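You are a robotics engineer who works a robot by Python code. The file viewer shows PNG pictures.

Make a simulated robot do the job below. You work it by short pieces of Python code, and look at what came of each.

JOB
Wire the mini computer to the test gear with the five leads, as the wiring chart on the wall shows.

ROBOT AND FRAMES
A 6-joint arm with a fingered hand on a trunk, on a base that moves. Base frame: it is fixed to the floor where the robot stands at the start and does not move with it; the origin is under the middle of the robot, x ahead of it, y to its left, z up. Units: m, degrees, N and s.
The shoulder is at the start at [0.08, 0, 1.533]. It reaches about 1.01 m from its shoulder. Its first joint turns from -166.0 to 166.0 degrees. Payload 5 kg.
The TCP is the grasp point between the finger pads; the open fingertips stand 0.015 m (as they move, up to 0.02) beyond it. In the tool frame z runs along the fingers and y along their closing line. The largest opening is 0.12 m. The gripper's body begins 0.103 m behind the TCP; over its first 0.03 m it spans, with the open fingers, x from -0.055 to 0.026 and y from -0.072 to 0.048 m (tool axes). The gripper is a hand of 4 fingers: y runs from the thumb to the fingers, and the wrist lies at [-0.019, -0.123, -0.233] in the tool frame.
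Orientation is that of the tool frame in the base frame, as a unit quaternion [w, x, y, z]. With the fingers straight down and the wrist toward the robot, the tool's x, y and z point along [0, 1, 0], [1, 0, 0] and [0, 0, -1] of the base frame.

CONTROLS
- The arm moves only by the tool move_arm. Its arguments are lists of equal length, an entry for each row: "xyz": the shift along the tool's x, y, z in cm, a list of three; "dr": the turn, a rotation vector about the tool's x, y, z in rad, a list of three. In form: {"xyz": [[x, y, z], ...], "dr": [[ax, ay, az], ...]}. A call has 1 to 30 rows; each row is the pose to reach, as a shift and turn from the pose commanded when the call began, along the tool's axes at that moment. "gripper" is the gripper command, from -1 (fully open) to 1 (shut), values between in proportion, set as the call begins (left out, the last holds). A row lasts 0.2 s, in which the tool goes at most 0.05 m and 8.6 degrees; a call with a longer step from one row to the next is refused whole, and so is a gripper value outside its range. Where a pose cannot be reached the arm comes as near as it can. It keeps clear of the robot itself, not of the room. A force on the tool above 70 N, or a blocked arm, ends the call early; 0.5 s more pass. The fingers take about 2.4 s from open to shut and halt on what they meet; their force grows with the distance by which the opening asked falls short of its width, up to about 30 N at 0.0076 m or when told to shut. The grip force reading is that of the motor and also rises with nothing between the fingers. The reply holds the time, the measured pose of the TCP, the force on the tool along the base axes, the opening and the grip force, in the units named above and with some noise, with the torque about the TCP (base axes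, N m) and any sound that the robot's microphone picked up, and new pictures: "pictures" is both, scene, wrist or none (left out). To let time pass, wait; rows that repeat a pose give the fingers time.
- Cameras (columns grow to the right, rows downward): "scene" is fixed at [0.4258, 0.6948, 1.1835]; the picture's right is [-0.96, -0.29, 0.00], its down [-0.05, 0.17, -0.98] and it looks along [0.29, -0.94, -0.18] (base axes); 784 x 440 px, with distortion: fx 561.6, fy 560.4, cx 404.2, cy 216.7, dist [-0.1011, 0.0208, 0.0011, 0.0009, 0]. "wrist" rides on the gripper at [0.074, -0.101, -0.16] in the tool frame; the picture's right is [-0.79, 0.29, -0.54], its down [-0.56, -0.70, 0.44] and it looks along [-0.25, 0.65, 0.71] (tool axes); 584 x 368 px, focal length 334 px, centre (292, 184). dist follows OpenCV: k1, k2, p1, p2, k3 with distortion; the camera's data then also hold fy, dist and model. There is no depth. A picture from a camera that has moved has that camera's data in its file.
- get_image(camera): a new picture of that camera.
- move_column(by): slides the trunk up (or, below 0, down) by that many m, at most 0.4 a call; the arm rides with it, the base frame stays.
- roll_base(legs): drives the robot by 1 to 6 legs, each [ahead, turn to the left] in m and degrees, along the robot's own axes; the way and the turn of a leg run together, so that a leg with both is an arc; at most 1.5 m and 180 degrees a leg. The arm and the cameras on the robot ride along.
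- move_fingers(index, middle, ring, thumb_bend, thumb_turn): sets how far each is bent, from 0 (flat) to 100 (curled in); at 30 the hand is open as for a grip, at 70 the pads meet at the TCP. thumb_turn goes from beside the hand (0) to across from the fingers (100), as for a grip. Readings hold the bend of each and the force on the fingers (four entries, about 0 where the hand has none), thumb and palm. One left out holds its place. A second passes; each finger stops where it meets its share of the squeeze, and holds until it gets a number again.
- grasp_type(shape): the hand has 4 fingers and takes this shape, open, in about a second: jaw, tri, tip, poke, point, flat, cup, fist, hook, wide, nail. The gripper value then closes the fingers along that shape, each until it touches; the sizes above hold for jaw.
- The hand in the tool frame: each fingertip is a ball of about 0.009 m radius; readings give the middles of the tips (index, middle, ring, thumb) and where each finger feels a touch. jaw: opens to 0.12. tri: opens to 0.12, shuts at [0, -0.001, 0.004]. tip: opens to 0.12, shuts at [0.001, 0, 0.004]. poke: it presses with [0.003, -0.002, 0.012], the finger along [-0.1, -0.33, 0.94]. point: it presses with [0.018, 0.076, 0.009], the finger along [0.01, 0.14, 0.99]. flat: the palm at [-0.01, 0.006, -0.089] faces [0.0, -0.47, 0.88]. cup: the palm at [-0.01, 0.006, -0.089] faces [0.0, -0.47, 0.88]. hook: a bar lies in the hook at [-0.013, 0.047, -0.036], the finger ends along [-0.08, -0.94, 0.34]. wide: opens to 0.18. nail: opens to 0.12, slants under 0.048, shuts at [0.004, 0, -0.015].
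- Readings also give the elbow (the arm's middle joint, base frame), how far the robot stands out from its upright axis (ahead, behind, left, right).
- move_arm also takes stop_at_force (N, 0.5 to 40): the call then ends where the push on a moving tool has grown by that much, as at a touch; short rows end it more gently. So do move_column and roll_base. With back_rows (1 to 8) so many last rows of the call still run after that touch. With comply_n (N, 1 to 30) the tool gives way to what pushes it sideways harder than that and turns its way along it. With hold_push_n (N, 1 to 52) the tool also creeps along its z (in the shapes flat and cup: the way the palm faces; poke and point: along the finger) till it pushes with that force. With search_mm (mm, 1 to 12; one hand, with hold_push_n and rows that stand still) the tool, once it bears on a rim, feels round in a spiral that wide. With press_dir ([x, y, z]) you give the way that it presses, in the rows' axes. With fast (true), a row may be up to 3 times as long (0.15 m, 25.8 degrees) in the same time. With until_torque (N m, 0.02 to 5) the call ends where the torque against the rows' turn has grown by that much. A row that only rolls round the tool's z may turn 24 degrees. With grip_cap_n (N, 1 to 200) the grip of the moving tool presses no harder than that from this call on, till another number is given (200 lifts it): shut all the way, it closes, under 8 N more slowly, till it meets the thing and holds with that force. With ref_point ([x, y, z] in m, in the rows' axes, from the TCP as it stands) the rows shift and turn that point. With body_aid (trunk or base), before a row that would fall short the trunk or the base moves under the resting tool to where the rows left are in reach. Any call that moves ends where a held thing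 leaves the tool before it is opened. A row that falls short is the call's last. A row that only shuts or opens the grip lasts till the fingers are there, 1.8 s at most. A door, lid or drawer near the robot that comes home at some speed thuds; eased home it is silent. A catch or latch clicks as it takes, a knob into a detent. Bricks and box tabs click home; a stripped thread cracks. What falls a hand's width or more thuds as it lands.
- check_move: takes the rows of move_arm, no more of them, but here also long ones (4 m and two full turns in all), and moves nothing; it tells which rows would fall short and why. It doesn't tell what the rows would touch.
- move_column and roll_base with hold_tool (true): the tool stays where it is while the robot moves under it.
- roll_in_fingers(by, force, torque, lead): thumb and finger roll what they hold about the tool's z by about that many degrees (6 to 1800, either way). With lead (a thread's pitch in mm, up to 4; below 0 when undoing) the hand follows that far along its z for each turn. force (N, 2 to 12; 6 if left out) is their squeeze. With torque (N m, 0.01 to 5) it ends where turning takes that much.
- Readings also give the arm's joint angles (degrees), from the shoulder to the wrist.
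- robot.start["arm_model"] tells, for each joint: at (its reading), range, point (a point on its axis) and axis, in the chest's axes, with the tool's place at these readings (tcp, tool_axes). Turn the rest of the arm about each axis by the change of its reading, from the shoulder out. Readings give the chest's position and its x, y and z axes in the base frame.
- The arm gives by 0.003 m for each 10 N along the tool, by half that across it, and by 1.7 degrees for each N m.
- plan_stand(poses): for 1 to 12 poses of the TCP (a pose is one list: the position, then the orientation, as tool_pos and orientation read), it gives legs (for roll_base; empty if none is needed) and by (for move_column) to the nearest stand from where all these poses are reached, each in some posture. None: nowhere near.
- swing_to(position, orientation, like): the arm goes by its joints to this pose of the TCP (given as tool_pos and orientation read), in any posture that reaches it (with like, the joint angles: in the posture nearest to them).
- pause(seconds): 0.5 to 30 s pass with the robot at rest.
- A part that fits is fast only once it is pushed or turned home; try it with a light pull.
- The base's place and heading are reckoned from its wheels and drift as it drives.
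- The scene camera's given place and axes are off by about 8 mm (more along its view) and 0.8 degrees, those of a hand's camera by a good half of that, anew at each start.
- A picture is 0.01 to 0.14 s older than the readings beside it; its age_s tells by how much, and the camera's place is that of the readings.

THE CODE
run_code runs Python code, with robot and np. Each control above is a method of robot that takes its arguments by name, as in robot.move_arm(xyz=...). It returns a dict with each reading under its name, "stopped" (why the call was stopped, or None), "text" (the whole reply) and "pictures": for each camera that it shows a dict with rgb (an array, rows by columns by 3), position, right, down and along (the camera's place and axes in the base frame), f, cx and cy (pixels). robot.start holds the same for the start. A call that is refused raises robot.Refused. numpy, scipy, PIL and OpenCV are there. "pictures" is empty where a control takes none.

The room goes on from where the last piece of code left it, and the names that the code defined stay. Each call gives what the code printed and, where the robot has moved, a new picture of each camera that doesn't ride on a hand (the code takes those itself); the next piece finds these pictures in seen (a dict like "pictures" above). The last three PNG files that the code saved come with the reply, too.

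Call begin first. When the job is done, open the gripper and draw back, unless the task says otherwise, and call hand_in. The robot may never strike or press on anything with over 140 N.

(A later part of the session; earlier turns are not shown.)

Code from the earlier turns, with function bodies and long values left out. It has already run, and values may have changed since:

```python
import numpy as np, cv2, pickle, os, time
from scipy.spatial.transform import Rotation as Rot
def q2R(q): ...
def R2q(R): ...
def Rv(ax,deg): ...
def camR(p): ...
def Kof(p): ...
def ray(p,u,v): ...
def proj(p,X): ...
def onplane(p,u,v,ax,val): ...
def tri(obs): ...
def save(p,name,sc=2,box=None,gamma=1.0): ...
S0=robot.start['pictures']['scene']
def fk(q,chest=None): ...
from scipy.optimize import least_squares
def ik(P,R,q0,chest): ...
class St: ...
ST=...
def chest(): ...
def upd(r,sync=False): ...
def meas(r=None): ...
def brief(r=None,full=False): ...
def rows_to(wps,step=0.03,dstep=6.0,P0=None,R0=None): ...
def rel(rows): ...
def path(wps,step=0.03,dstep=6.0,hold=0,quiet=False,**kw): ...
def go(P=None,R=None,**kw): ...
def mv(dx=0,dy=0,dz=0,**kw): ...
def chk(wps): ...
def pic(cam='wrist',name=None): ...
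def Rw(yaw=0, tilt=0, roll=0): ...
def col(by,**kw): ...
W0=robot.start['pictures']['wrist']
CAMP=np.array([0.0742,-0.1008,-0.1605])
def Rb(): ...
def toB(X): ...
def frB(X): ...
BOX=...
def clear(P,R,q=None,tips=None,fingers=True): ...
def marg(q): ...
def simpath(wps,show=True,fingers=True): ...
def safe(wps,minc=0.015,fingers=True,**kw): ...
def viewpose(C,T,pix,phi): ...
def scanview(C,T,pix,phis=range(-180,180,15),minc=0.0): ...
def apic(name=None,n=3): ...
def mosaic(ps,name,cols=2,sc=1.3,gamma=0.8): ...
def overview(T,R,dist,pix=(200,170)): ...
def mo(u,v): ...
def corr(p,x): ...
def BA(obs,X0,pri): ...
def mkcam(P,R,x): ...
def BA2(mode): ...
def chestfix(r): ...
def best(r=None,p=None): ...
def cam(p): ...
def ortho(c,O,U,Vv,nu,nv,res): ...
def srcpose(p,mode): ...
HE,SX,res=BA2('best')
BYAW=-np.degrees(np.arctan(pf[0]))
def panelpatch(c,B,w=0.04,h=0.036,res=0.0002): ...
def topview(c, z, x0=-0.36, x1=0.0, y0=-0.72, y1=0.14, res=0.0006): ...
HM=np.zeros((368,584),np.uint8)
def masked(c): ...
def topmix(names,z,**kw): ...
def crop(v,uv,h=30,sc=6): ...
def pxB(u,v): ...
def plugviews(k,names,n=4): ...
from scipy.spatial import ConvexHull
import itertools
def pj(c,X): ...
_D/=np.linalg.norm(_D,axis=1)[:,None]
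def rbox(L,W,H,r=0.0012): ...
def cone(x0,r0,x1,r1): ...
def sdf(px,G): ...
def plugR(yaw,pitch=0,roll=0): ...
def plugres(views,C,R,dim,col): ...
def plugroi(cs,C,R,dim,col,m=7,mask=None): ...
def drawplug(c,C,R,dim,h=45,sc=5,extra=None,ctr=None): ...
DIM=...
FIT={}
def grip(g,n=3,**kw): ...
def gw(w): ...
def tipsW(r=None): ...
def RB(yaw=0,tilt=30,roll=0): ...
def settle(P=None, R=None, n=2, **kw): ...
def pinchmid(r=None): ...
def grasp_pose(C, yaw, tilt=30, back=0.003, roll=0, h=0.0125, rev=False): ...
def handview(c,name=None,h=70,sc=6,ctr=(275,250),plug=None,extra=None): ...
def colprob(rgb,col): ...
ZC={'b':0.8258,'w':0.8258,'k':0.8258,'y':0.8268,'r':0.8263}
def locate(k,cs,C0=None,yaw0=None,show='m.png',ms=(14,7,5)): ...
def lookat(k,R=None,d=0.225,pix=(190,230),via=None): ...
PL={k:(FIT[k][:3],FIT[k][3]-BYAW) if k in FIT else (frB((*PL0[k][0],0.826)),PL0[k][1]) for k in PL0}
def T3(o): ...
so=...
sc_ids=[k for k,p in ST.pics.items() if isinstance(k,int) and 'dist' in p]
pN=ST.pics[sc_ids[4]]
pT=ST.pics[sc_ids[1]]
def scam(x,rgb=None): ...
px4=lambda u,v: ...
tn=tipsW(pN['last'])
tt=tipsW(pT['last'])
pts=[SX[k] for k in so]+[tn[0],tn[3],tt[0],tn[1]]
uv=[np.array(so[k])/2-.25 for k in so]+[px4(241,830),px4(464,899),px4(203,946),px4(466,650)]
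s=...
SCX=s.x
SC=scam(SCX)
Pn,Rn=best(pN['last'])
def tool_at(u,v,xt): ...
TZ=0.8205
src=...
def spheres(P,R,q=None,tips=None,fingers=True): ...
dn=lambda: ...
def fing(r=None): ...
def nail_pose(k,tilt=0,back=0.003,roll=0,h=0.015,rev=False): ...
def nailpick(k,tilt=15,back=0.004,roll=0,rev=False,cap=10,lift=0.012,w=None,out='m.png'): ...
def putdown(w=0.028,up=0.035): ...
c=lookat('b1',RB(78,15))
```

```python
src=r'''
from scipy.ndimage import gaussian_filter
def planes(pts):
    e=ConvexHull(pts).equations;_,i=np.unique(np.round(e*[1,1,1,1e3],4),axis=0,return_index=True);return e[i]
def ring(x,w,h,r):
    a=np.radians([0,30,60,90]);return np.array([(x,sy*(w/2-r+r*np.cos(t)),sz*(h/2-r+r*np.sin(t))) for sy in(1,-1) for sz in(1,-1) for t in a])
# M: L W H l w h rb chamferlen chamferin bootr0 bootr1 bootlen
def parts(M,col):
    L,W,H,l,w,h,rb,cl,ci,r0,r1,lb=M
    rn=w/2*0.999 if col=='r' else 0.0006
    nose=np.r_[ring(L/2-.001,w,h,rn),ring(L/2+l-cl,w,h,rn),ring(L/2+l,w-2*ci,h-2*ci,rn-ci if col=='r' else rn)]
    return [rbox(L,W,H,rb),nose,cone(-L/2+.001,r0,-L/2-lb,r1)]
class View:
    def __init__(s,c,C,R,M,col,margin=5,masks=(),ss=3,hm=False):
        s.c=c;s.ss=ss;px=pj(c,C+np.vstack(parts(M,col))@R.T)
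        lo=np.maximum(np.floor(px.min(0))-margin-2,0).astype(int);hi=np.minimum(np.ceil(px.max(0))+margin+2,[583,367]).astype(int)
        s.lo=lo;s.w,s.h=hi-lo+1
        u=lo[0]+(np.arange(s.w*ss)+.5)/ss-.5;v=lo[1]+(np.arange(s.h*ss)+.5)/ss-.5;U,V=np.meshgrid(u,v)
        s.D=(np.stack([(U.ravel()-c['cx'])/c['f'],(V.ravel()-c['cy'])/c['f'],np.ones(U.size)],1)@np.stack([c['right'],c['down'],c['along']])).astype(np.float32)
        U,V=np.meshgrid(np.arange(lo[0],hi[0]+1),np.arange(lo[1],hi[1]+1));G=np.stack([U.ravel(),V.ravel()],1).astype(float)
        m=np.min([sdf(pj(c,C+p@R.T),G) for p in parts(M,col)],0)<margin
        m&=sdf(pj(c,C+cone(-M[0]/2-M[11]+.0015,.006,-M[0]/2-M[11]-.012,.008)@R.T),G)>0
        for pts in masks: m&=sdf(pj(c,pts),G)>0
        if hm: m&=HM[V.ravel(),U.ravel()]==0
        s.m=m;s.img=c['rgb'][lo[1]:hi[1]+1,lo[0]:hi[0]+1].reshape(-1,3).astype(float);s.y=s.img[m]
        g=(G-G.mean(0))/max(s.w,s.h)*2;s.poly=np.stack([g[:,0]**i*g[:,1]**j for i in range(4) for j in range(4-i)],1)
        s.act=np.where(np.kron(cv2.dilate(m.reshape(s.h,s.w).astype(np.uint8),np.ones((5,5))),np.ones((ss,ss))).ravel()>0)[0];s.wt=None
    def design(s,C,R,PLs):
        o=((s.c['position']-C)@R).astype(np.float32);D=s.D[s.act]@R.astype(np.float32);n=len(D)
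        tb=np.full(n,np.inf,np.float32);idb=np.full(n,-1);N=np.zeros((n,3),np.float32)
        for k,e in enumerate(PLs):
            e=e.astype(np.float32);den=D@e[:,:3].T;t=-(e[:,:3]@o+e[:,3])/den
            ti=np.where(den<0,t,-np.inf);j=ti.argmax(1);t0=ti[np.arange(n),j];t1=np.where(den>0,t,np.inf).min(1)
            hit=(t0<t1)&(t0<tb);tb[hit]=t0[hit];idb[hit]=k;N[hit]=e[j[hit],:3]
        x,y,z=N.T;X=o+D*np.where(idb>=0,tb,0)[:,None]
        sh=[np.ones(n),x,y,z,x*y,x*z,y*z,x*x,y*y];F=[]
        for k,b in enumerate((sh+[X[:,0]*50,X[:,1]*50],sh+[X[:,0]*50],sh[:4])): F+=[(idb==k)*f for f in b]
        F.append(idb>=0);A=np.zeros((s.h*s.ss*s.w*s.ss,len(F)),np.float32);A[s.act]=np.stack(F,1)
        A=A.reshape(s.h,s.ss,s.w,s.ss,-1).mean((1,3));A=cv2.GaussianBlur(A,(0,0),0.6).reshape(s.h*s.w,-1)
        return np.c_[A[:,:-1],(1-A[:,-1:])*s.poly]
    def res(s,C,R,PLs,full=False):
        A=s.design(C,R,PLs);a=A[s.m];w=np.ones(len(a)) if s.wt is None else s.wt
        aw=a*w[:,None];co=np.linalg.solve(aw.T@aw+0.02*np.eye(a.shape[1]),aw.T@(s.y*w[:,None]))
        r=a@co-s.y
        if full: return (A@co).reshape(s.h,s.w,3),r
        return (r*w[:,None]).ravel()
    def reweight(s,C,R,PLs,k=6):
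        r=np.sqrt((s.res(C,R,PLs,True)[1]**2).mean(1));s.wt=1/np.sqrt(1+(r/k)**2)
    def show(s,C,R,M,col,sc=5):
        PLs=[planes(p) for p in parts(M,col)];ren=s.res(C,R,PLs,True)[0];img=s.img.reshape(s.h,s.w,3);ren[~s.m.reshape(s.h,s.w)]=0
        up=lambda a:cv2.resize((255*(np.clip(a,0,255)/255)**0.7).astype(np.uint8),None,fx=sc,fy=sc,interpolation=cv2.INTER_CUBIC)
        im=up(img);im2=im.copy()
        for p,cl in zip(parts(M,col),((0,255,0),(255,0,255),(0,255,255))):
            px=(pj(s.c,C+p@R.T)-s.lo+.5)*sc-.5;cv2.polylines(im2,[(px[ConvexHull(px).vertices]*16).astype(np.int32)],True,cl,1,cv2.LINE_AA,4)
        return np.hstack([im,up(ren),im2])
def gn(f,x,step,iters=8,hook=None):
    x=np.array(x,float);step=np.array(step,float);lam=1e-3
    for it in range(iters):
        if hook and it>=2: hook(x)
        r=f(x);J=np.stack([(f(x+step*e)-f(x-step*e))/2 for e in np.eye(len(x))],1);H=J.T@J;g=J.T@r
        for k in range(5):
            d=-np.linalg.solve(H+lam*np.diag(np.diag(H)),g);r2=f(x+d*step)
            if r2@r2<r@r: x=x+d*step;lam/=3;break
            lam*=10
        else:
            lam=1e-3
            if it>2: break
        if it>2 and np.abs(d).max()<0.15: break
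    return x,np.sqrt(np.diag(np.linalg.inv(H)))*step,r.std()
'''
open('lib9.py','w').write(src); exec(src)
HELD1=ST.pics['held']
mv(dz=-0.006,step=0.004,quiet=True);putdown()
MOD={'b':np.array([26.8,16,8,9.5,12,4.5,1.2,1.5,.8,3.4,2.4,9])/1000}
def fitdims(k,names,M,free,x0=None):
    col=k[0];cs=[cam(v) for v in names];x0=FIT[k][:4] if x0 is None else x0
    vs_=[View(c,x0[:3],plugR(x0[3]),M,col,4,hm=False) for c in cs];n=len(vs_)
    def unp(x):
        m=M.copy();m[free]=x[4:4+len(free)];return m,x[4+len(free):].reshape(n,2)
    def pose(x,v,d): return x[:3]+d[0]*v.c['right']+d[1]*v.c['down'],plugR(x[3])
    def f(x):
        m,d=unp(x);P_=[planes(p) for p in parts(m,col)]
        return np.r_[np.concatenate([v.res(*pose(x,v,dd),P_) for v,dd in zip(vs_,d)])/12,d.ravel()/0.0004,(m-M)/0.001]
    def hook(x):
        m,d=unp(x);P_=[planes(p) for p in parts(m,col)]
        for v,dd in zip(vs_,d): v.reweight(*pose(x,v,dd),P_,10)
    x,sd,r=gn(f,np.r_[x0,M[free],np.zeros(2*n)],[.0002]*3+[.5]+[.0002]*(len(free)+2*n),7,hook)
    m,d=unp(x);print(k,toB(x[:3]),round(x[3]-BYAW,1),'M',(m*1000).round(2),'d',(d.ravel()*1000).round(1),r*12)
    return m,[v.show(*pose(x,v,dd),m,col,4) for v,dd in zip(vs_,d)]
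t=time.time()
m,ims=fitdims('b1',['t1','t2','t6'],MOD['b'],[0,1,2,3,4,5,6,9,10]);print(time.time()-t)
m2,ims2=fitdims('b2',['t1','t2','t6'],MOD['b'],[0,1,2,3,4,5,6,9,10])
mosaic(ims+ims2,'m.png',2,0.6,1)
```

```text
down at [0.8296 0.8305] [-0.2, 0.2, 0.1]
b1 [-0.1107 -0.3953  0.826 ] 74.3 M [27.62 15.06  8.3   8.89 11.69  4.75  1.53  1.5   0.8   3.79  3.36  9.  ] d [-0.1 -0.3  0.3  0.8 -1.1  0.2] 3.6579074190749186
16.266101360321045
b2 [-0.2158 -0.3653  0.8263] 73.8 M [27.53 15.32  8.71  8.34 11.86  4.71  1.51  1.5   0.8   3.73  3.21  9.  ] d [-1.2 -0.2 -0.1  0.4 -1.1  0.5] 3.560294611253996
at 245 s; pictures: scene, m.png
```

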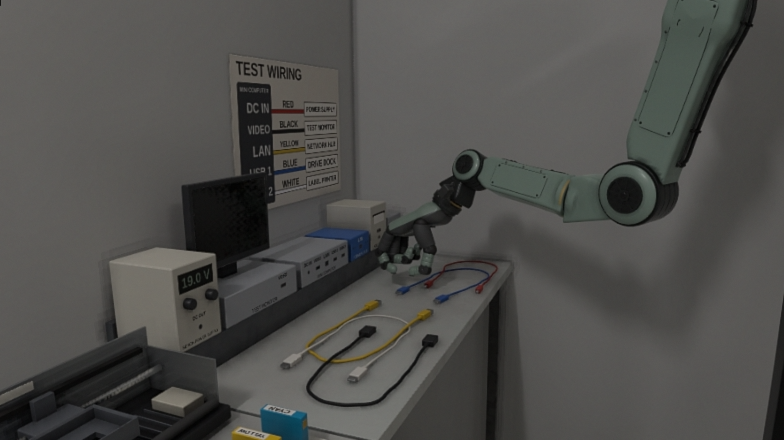

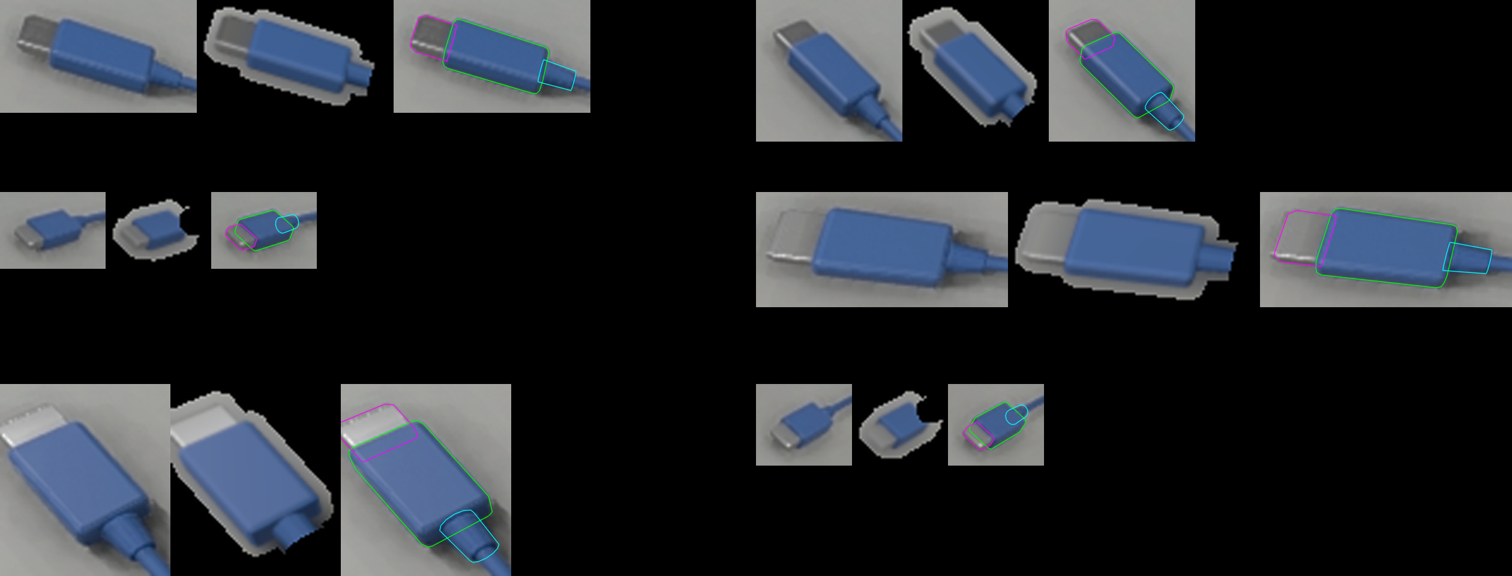

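```python
MOD['b']=np.array([27.6,15.3,8.5,8.8,11.8,4.7,1.5,1.5,.8,3.75,3.2,9])/1000;MOD['w']=MOD['b'].copy()
MOD['k']=np.array([27.6,20,10,8.8,14,4.7,1.5,1.5,.8,4.3,3.6,9])/1000
MOD['y']=np.array([27.6,14,11.5,12,11.7,8,1.5,1.5,.8,4.3,3.6,9])/1000
MOD['r']=np.array([27.6,10.5,10,9,5.5,5.5,1.5,1.5,.8,3.5,3,9])/1000
ims=[]
for k,names in (('k1',['t6','t3','t4']),('y1',['c6','c5','t3','t2','t6']),('r1',['t1','t2','t6'])):
    m,im=fitdims(k,names,MOD[k[0]],[0,1,2,3,4,5,6,9,10] if k[0]!='r' else [0,1,2,3,6,9,10]);MOD[k[0]]=m;ims+=im[:2]
mosaic(ims,'m.png',2,0.8,1)
src=r'''
def ball(c,r): return np.array(c)+r*np.array([np.array(s)*d for s in itertools.product((-1,1),repeat=3) for d in _D])
def fingermasks(r):
    t=np.array(r['fingertips'])
    if r['shape']=='nail': return [np.r_[ball(t[0],.0088),ball(t[0]+[.002,.0187,-.003],.0105)],np.r_[ball(t[3],.0115),ball(t[3]+[0,-.026,-.0075],.0135)]]
    return [np.r_[ball(t[0],.0088),ball(t[0]+[.002,.0105,-.015],.0105)],np.r_[ball(t[3],.0115),ball(t[3]+[0,-.012,-.024],.0145)],np.r_[ball(t[3]+[0,-.012,-.024],.0145),ball([.003,-.043,-.062],.015)]]
def touches(r):
    import re
    l=[l for l in r['text'].split('\n') if l.startswith('touch')]
    if not l: return None
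    a=re.findall(r'\[(-?[\d.]+), (-?[\d.]+), (-?[\d.]+)\]',l[0]);return np.array(a,float)
def Rtp(tilt,a=(0,0,0)):
    # plug axes in the tool frame; a = yaw, pitch (nose up), roll
    return Rw(0,tilt).T@plugR(*a)
def inhand(ps,col,tilt,C0=None,a0=(0,0,0),back=0.004,out='m.png',zprior=None,ysd=0.0006,asd=(5,6,4)):
    r=ps[-1]['last'];t=np.array(r['fingertips']);M=MOD[col];PLs=[planes(p) for p in parts(M,col)]
    mid=(t[0]+t[3])/2;mid[1]+=0.0006;R0=Rtp(tilt)
    Cn=mid+R0@[back,0,-(0.0078-M[2]/2)*(r['shape']=='nail')]
    x=np.r_[Cn if C0 is None else C0,a0];mk=fingermasks(r)
    cs=[dict(mkcam(np.zeros(3),np.eye(3),HE),rgb=p['rgb']) for p in ps]
    def pri(x):
        R=Rtp(tilt,x[3:]);e=R.T@(mid-x[:3]);zp=(0.0078-M[2]/2)*(r['shape']=='nail') if zprior is None else zprior
        return np.r_[e[1]/ysd,(e[2]-zp)/0.0015,x[3:]/np.array(asd)]
    for mg,it in((7,5),(4,6)):
        vs_=[View(c,x[:3],Rtp(tilt,x[3:]),M,col,mg,mk) for c in cs]
        f=lambda x:np.r_[np.concatenate([v.res(x[:3],Rtp(tilt,x[3:]),PLs) for v in vs_])/(25*len(vs_)**.5),pri(x)]
        x,sd,rr=gn(f,x,[.00025]*3+[.7]*3,it,lambda x:[v.reweight(x[:3],Rtp(tilt,x[3:]),PLs,10) for v in vs_])
    R=Rtp(tilt,x[3:]);nose=x[:3]+R@[M[0]/2+M[3],0,0]
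    print('inhand C',x[:3]*1000,'ypr',x[3:].round(1),'sd',(sd*[1e3,1e3,1e3,1,1,1]).round(2),'nose',nose*1000,'pinch in plug',(R.T@(mid-x[:3])*1000).round(1),'res',round(rr*25*len(vs_)**.5,2))
    if out: mosaic([v.show(x[:3],R,M,col,6) for v in vs_],out,1,0.9,1)
    return dict(C=x[:3],a=x[3:],R=R,nose=nose,tilt=tilt,col=col)
'''
open('lib10.py','w').write(src); exec(src)
t=time.time();H=inhand([HELD1],'b',15,out='m2.png');print(time.time()-t)
H=inhand([ST.pics['f4']],'b',0,out=None);H=inhand([ST.pics['f5']],'b',0,out=None);H=inhand([ST.pics['g16']],'b',0,out='m3.png')
```

```text
k1 [-0.1501 -0.1557  0.825 ] -90.5 M [27.71 19.54 10.57  9.13 13.99  4.9   1.68  1.5   0.8   4.06  2.96  9.  ] d [ 0.3 -0.5 -0.7 -0.3  0.3 -0.1] 3.5035216645444036
y1 [-0.1043 -0.2761  0.8263] -99.8 M [27.91 13.38 11.67 11.88 11.5   8.19  1.65  1.5   0.8   4.51  4.21  9.  ] d [ 0.3  0.4  0.1 -0.6  0.1 -0.6  0.3  0.2 -0.4 -0.6] 3.9423575577413104
r1 [-0.1612 -0.4449  0.8263] 87.9 M [27.72 10.58 10.33  8.87  5.5   5.5   1.66  1.5   0.8   3.94  2.96  9.  ] d [-0.4 -0.3 -0.4  0.3 -0.7  0.2] 3.999434482853639
inhand C [  7.3199  -3.1542 -10.8798] ypr [ 3.4  0.8 -2.2] sd [0.17 0.22 0.3  0.52 0.81 0.98] nose [29.1881 -4.5057 -5.338 ] pinch in plug [-4.4 -1.2  3.6] res 3.1
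7.221511125564575
inhand C [6.691  0.3291 4.3986] ypr [-3.3 -1.2  8.5] sd [0.34 0.36 0.58 1.18 1.81 1.42] nose [29.2491  1.6158  4.884 ] pinch in plug [-5.6 -0.   0. ] res 3.95
inhand C [  8.0737  -3.2109 -11.8257] ypr [2.4 1.9 0.2] sd [0.12 0.15 0.21 0.32 0.41 0.71] nose [ 30.6411  -4.1651 -12.576 ] pinch in plug [-3.9 -0.9  4.3] res 2.94
inhand C [  7.1552  -3.0713 -10.9638] ypr [ 3.5 -1.3  2.5] sd [0.2  0.26 0.39 0.6  0.85 1.1 ] nose [ 29.7081  -4.4421 -10.4658] pinch in plug [-3.6 -0.6  5. ] res 3.13
at 245 s; pictures: m.png, m2.png, m3.png
```

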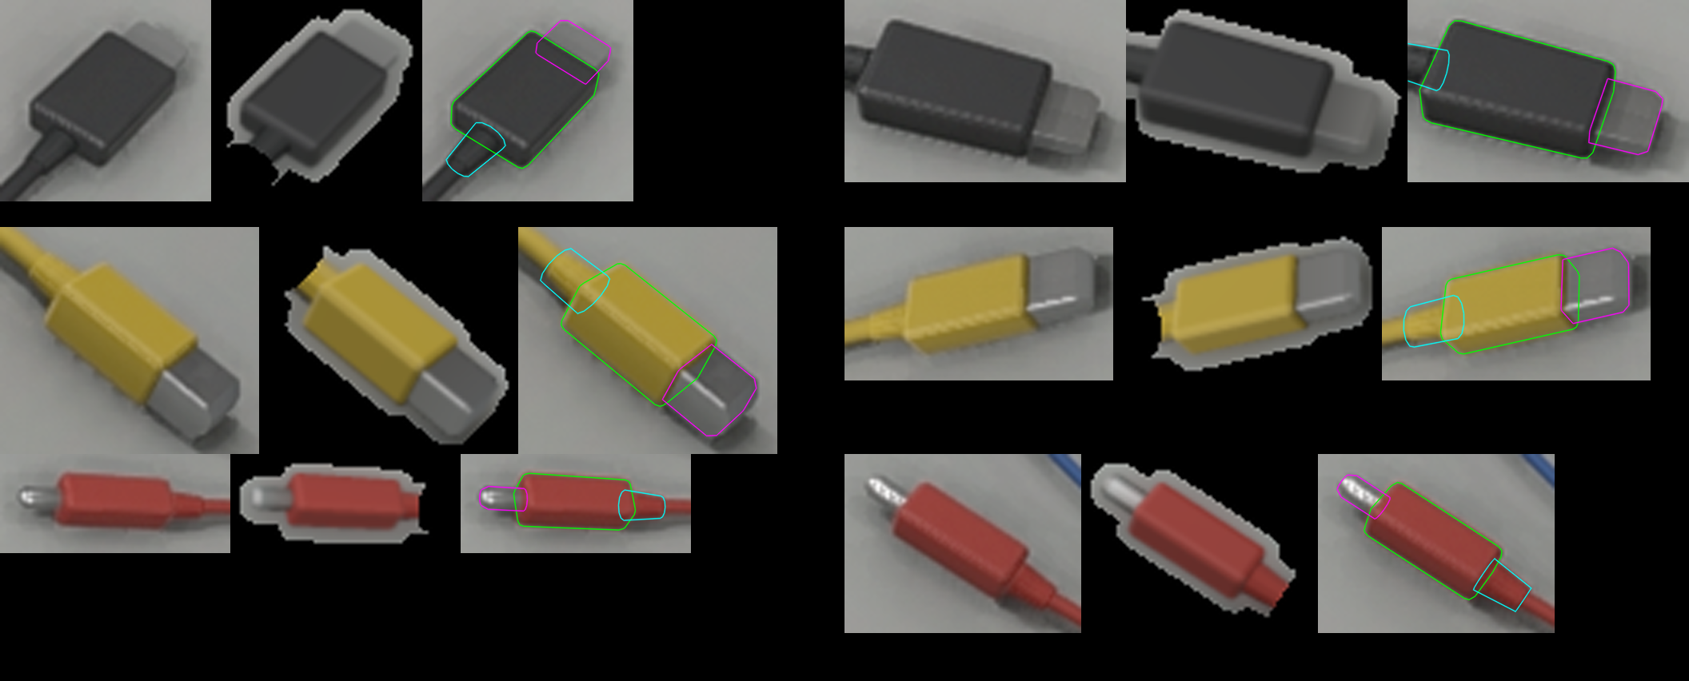

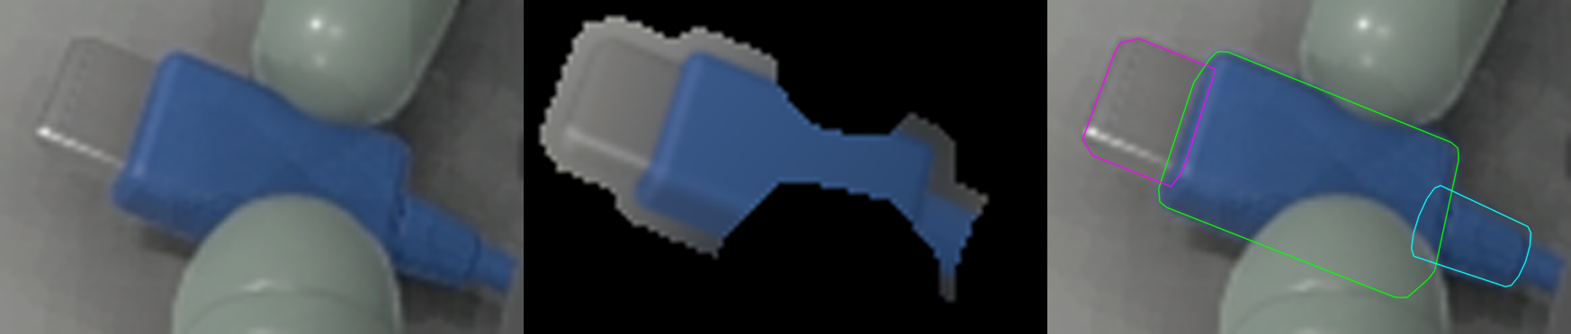

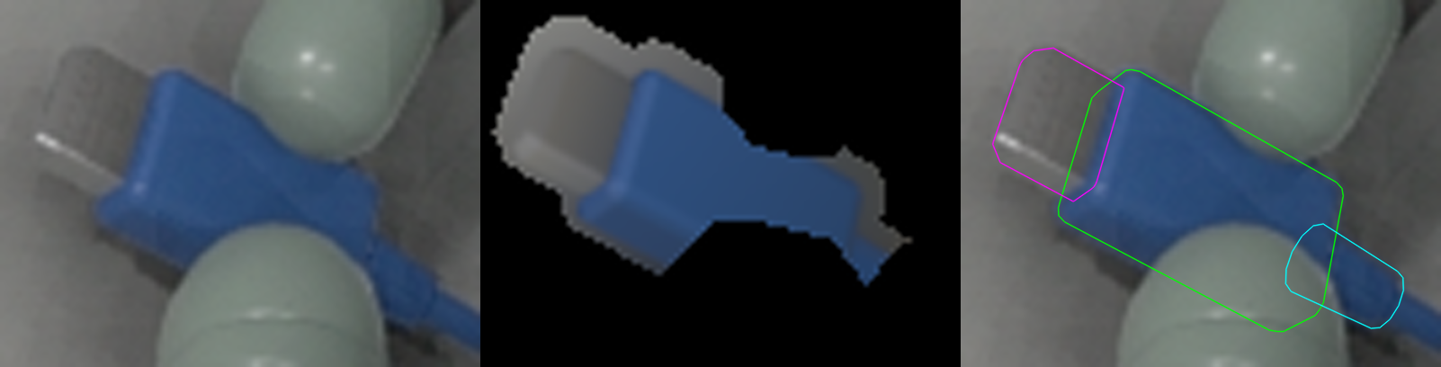

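```python
for c_ in 'bwkyr': DIM[c_]=list(MOD[c_][:6])
ZC.update(b=.826,w=.826,k=.8262,y=.827,r=.8264)
grip(gw(0.021),5,grip_cap_n=200);fing()
c=lookat('r2',RB(90,15),via=[(ST.P+[0,0,0.02],None)]);locate('r2',[c],show=None);save(c,'w.png',2,gamma=.8)
nailpick('r2',15,0.004,cap=10)
```

```text
tips [0.0036, 0.0201, -0.0149] [0.002, -0.0208, -0.0169] ff [0.0, 0.1, 0.1, 0.1, 0.0, 0.0] w 0.0218 [] 
sim: clear (0.0407, 'wr', 'side') margin 27.5 err 0.0 q [ 54.   8.   0.  94.  37. -88. -44.]
r2 [-0.2719 -0.4473  0.8264] 89.9 res 0.12
sim: clear (0.0249, 'idx', 'table') margin 30.3 err 0.0 q [ 48.   1.   0.  97.  36. -81. -41.]
  tips [0.0036, 0.0201, -0.0149] [0.002, -0.0208, -0.0169] ff [0.0, 0.0, 0.0, 0.1, 0.5, 0.0] w 0.0219 ['touch: [-, -, -, [-0.0033, -0.0134, -0.0075]]'] 
  z [0.8281 0.8296]
  tips [0.0053, 0.0115, -0.0134] [0.002, -0.0152, -0.0163] ff [4.8, 0.0, 0.1, 0.0, 4.7, 0.0] w 0.0062 ['touch: [[0.005, 0.0039, -0.0137], -, -, [0.0031, -0.0072, -0.0169]]'] 
  z [0.8272 0.8291]
  tips [0.0053, 0.0115, -0.0134] [0.002, -0.0152, -0.0163] ff [4.4, 0.0, 0.1, 0.0, 4.5, 0.2] w 0.0052 ['touch: [[0.0049, 0.0043, -0.0148], -, -, [0.0029, -0.0072, -0.0164]]'] 
  tips [0.0053, 0.0115, -0.0134] [0.002, -0.0152, -0.0163] ff [9.1, 0.1, 0.0, 0.0, 9.0, 0.0] w 0.005 ['touch: [[0.0028, 0.0039, -0.0122], -, -, [0.0012, -0.0078, -0.013]]']
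at 259 s; pictures: scene, w.png, m.png
```

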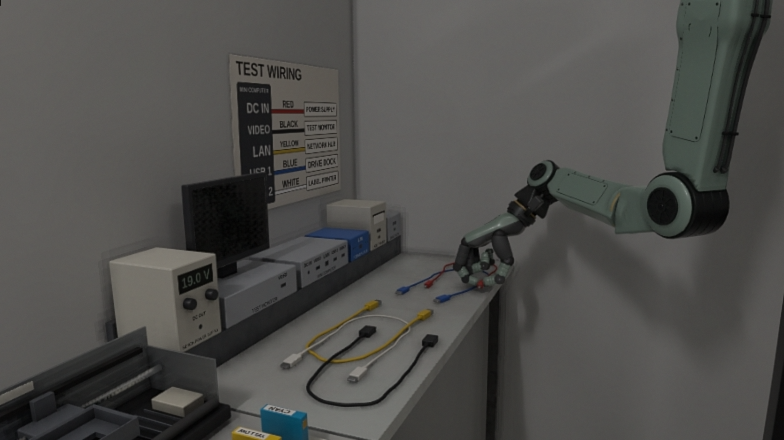

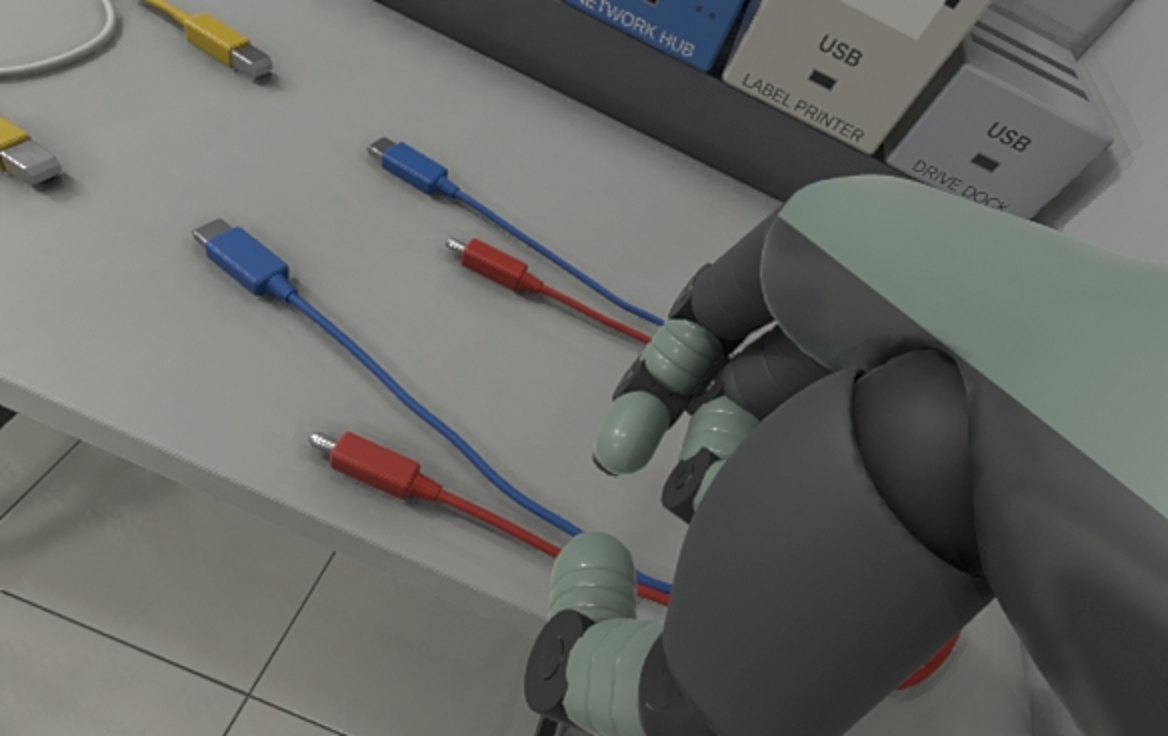

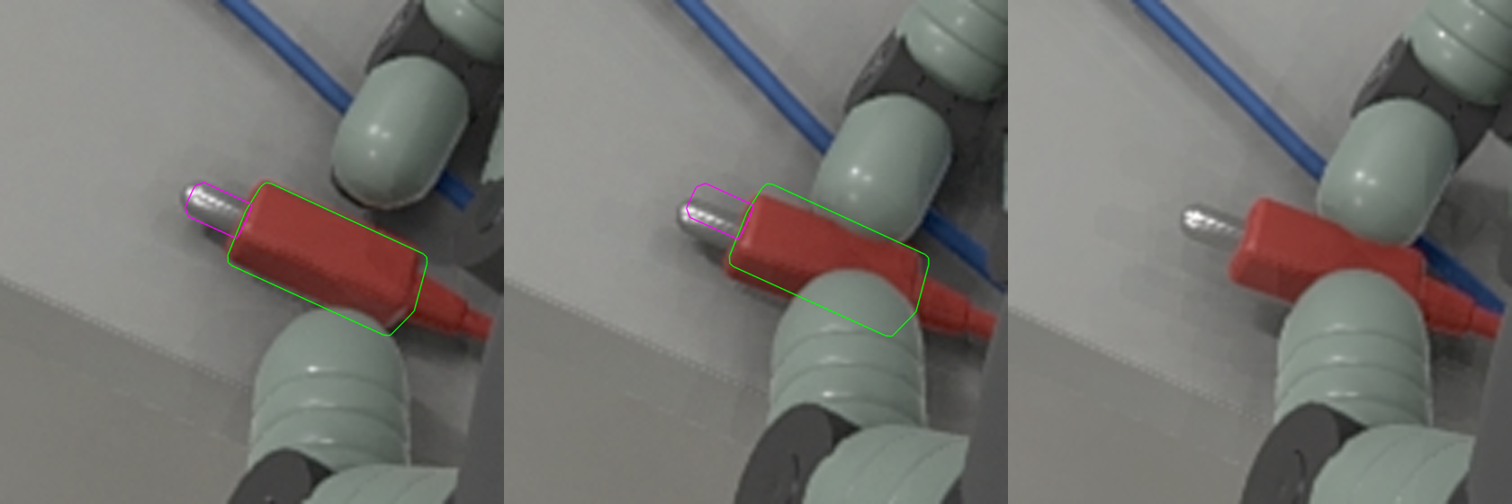

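```python
def sshow(name='s.png',box=(170,170,560,440),sc=3.6):
    ps=[pic('scene') for i in range(2)];a=np.mean([p['rgb'].astype(float) for p in ps],0).astype(np.uint8);save(a,name,sc,box,0.65)
safe([(frB((-0.26,-0.42,0.90)),RB(90,15)),(frB((-0.22,-0.25,0.95)),RB(80,15))],step=0.015,hold=1,minc=0.005);fing()
sshow()
```

```text
sim: clear (0.0352, 'idx', 'table') margin 23.0 err 0.0 q [ 12.  -6.   0. 124.  13. -80.   6.]
t 263.2 P [ 0.6672 -0.2327  0.9507] dP [-0.2232 -0.8689  0.7   ] dR [ 0.3  0.1 -0.4] F [-0.2, 0.4, 0.1] w 0.005 ff [8.9, 0.1, 0.0, 0.1, 9.1, 0.0] q [12.4, -6.1, 0.0, 124.3, 12.7, -80.6, 6.6]  
   >> touch: [[0.0029, 0.0034, -0.0121], -, -, [0.001, -0.0062, -0.0145]]
   >> joints allow a turn about the tool's z of: [70.0, -90.0]
  tips [0.0053, 0.0115, -0.0134] [0.002, -0.0152, -0.0163] ff [8.9, 0.1, 0.0, 0.1, 9.1, 0.0] w 0.005 ['touch: [[0.0029, 0.0034, -0.0121], -, -, [0.001, -0.0062, -0.0145]]']
at 263 s; pictures: scene, s.png
```

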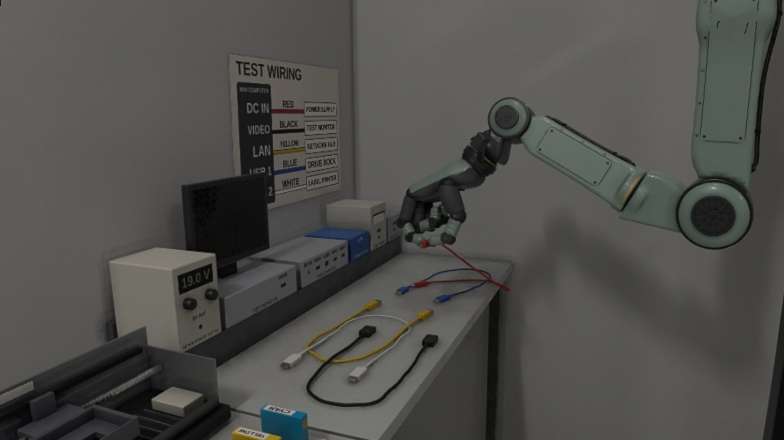

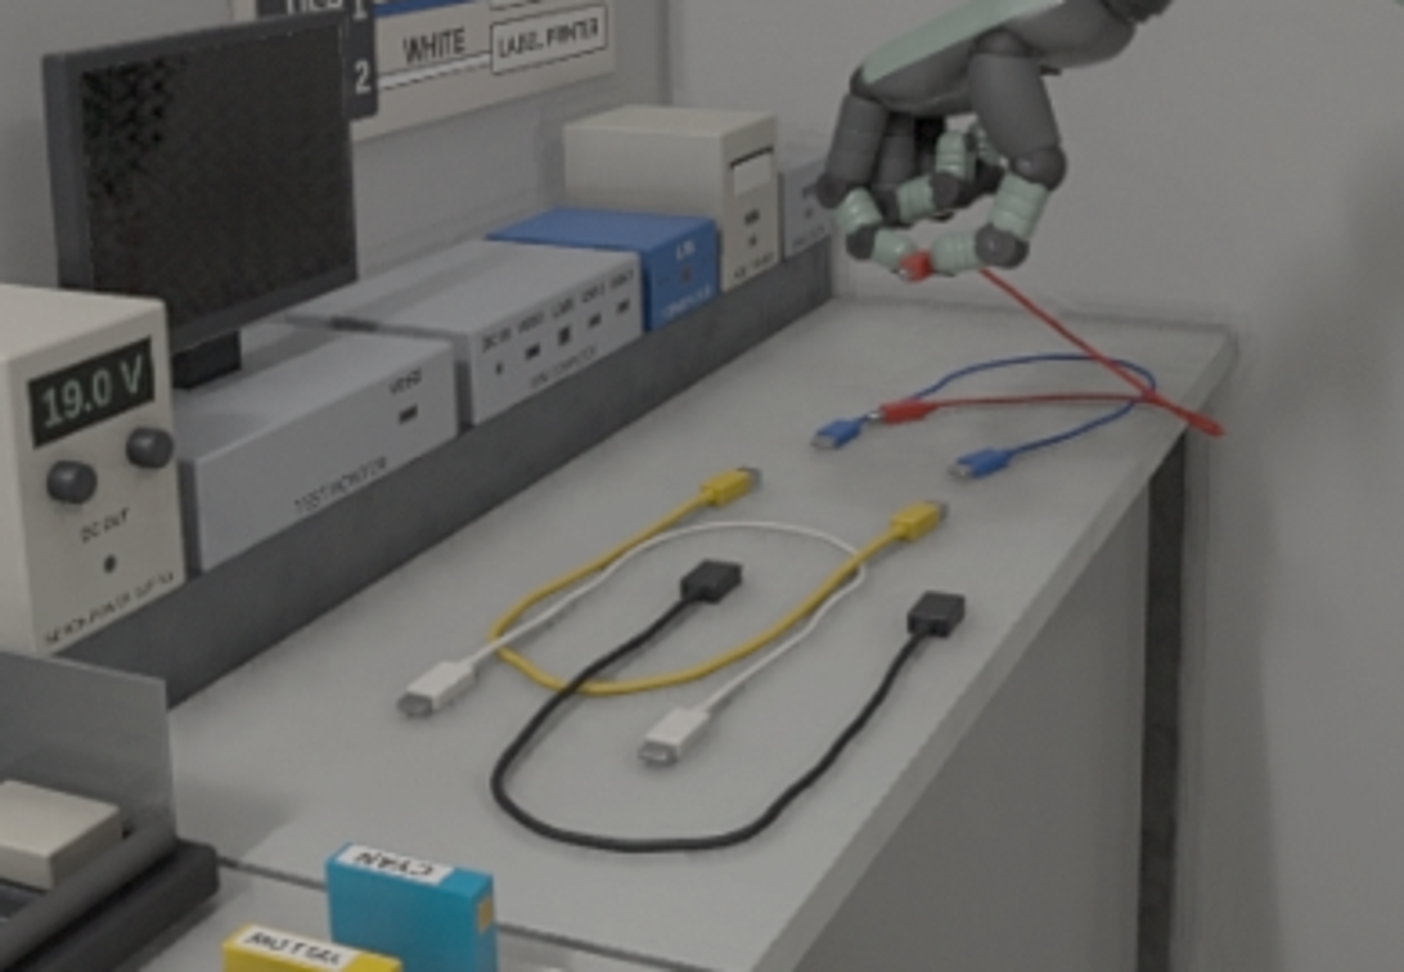

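```python
safe([(frB((-0.15,-0.1,0.95)),RB(55,15))],step=0.015,hold=1,minc=0.005);fing()
sshow('s1.png',sc=2.4)
safe([(frB((-0.10,0.03,0.94)),RB(20,15))],step=0.015,hold=1,minc=0.005);fing()
sshow(sc=2.4)
```

```text
sim: clear (0.1202, 'pip', 'monb') margin 23.6 err 0.0 q [-21.   5.   0. 111. -24. -84.  58.]
t 266.0 P [ 0.7488 -0.0865  0.9516] dP [-0.259   1.3325  1.6   ] dR [ 0.3  0.  -0. ] F [-0.3, -0.2, -0.2] w 0.005 ff [9.0, 0.0, 0.1, 0.0, 8.9, 0.1] q [-21.2, 5.4, 0.0, 111.7, -23.4, -84.8, 58.2]  
   >> touch: [[0.0027, 0.0039, -0.0124], -, -, [0.0013, -0.0067, -0.0136]]
   >> joints allow a turn about the tool's z of: [50.0, -160.0]
  tips [0.005, 0.01, -0.014] [0.002, -0.0152, -0.0163] ff [9.0, 0.0, 0.1, 0.0, 8.9, 0.1] w 0.005 ['touch: [[0.0027, 0.0039, -0.0124], -, -, [0.0013, -0.0067, -0.0136]]'] 
sim: clear (0.0547, 'thip', 'printer') margin 14.7 err 0.0 q [ -38.   30.    0.   73.  -40. -100.  106.]
t 268.8 P [0.8095 0.0365 0.9432] dP [ 0.3234 -1.3093  3.2   ] dR [ 0.2 -0.1  0.1] F [1.0, 0.7, 0.6] w 0.005 ff [8.9, 0.0, 0.1, 0.0, 8.8, 0.0] q [-37.7, 30.2, 0.0, 73.4, -40.2, -100.5, 105.5]  
   >> touch: [[0.0026, 0.0038, -0.012], -, -, [0.0019, -0.007, -0.013]]
   >> joints allow a turn about the tool's z of: [70.0, -270.0]
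  tips [0.005, 0.01, -0.014] [0.0011, -0.0133, -0.0172] ff [8.9, 0.0, 0.1, 0.0, 8.8, 0.0] w 0.005 ['touch: [[0.0026, 0.0038, -0.012], -, -, [0.0019, -0.007, -0.013]]']
at 269 s; pictures: scene, s1.png, s.png
```

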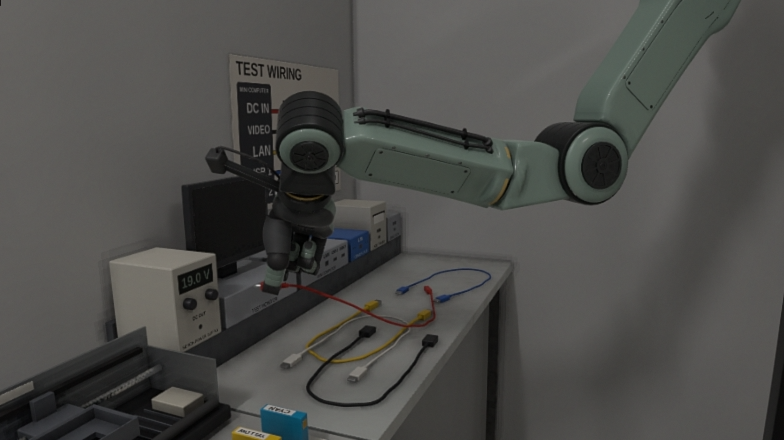

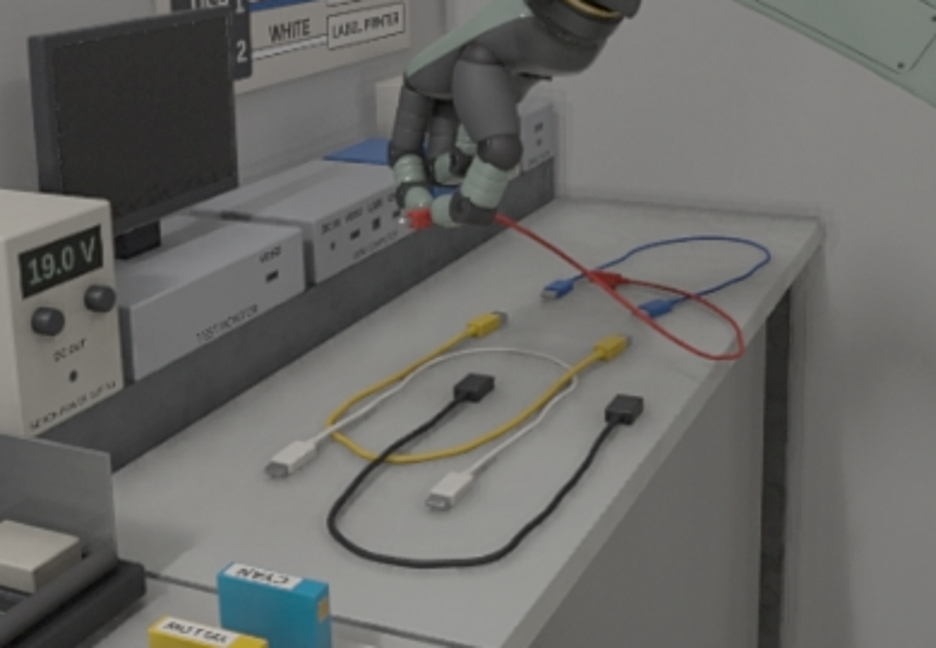

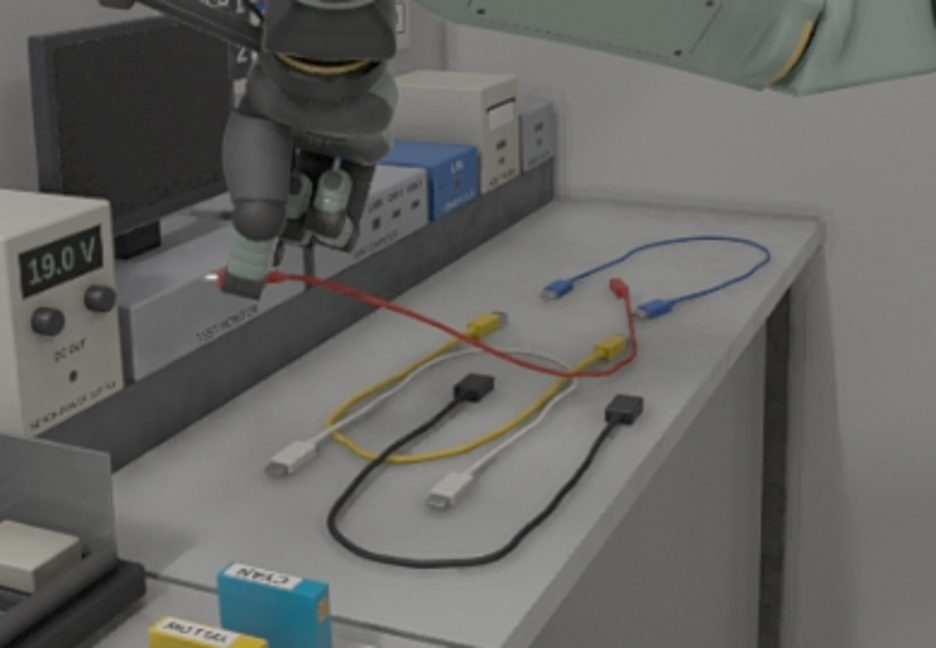

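```python
src=r'''
def SB(s):
    b=toB(SX[s]);b[0]=0;return b
def inspose(H,s,d,off=(0,0),ang=(0,0,0)):
    # nose tip d past the panel (negative: in front)
    R=Rb()@plugR(*ang)@H['R'].T
    return frB(SB(s)+[d,off[0],off[1]])-R@H['nose'],R
def noseerr(H,s,r=None):
    P,R=best(r);Rp=Rb().T@R@H['R']
    return (toB(P+R@H['nose'])-SB(s))*1000,Rot.from_matrix(Rp).as_euler('ZYX',degrees=True)*[1,-1,1]
def insview(H,s,name='m2.png',h=75,sc=6,ctr=(255,245),p=None):
    c=cam(p or apic());M=MOD[H['col']];S=SB(s);w,hh=M[4]+.001,M[5]+.001
    im=drawplug(c,c['P']+c['R']@H['C'],c['R']@H['R'],M[:6],h,sc,None,ctr);o=np.array([ctr[0]-h,ctr[1]-h])
    pts=ring(0,w,hh,w/2*.99 if H['col']=='r' else 1e-4)+S;px=(pj(c,frB(pts))-o+.5)*sc-.5
    cv2.polylines(im,[(px[ConvexHull(px).vertices]*16).astype(np.int32)],True,(255,255,0),1,cv2.LINE_AA,4)
    if name: save(im,name,1)
    return im
'''
open('lib11.py','w').write(src); exec(src)
MOD['r'][3]=0.0098;MOD['r'][7]=0.002;MOD['r'][8]=0.0012;DIM['r']=list(MOD['r'][:6])
p=apic('held');H=inhand([p],'r',15)
P,R=inspose(H,'ps',-0.035)
print(clear(*inspose(H,'ps',0.0098)))
safe([(P,R)],step=0.012,hold=2,minc=0.005);fing()
p=apic('held2');H=inhand([p],'r',15,H['C'],H['a'],out='m1.png');print(noseerr(H,'ps'))
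insview(H,'ps',p=p,h=90,sc=5,ctr=(230,245));
```

```text
inhand C [  8.0242  -2.0361 -11.6056] ypr [ 6.1  5.7 -0.3] sd [0.11 0.16 0.22 0.47 0.65 0.7 ] nose [31.2426 -4.5268 -7.8068] pinch in plug [-5.6 -0.4  3.1] res 5.6
(0.0002, 'thmp', 'printer')
sim: clear (0.0002, 'thmp', 'printer') margin 9.9 err 0.0251 q [-37.  58.   0.  12. -31. -87. 143.]
Traceback (most recent call last):
  File "code44", line 25, in <module>
    safe([(P,R)],step=0.012,hold=2,minc=0.005);fing()
    ~~~~^^^^^^^^^^^^^^^^^^^^^^^^^^^^^^^^^^^^^^
RuntimeError: unsafe path
at 269 s; pictures: m.png
```

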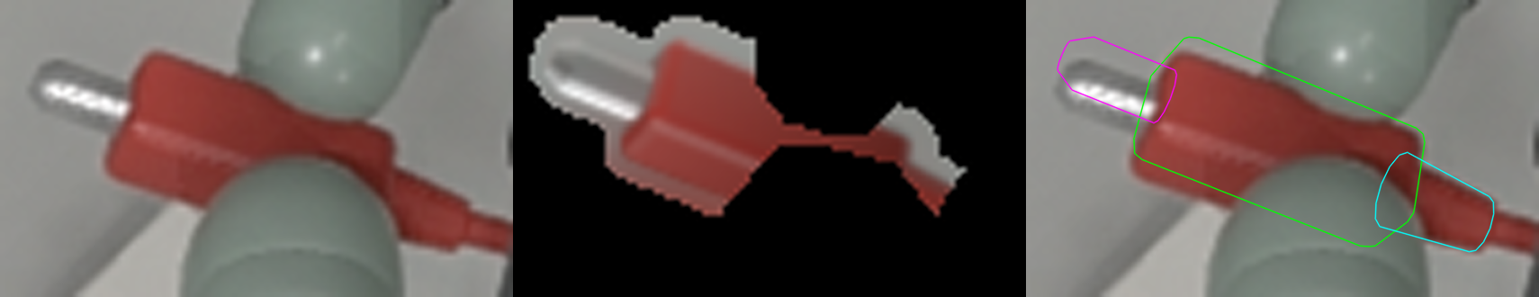

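```python
p=ST.pics['held']
for ro in(-20,20):
    H_=inhand([p],'r',15,None,(6,0,ro),asd=(8,10,30),out=f'm{1 if ro<0 else 2}.png')
    if ro<0: Ha=H_
    else: Hb=H_
# chassis corners from the start pictures
W0c=mkcam(*meas(robot.start),HE);W0c['rgb']=W0['rgb']
for n,a,b in (('side top front',(548,398),(430,718)),('side top back',(612,317),(293,693)),('front bottom',(522,438),(460,835))):
    X,e=tri([(W0c,a[0]/2,a[1]/2),(SC,b[0]/2,b[1]/2)]);print(n,toB(X),e)
for y in(0.135,0.15):
    def onB(c,u,v,ax,val):
        o,d=ray(c,u,v);o=toB(o);d=d@Rb();return o+d*(val-o[ax])/d[ax]
    print(y,onB(SC,215,359,1,y),onB(SC,146.5,346,1,y),onB(SC,145,327,1,y))
save(dict(rgb=W0['rgb']),'m3.png',7,(230,130,340,240),0.6)
```

```text
inhand C [  7.4171  -0.6486 -10.3918] ypr [  4.9   0.4 -22.6] sd [0.09 0.13 0.17 0.33 0.5  0.71] nose [30.2267 -2.6562 -4.4403] pinch in plug [-5.5 -0.7  4. ] res 5.48
inhand C [  7.7552  -1.5176 -11.8596] ypr [ 4.3 -0.3 30.5] sd [0.11 0.16 0.22 0.43 0.63 0.89] nose [30.5079 -3.2985 -5.6247] pinch in plug [-5.5  1.2  2.1] res 5.77
side top front [-0.1066  0.1663  0.9036] [0. 0.]
side top back [0.0358 0.1431 0.8911] [0.0077 0.0077]
front bottom [-0.1025  0.148   0.8188] [0.003 0.003]
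0.135 [-0.079   0.135   0.8858] [0.0364 0.135  0.8839] [0.0353 0.135  0.9108]
0.15 [-0.0922  0.15    0.8943] [0.0198 0.15   0.8925] [0.0188 0.15   0.9187]
at 269 s; pictures: m1.png, m2.png, m3.png
```

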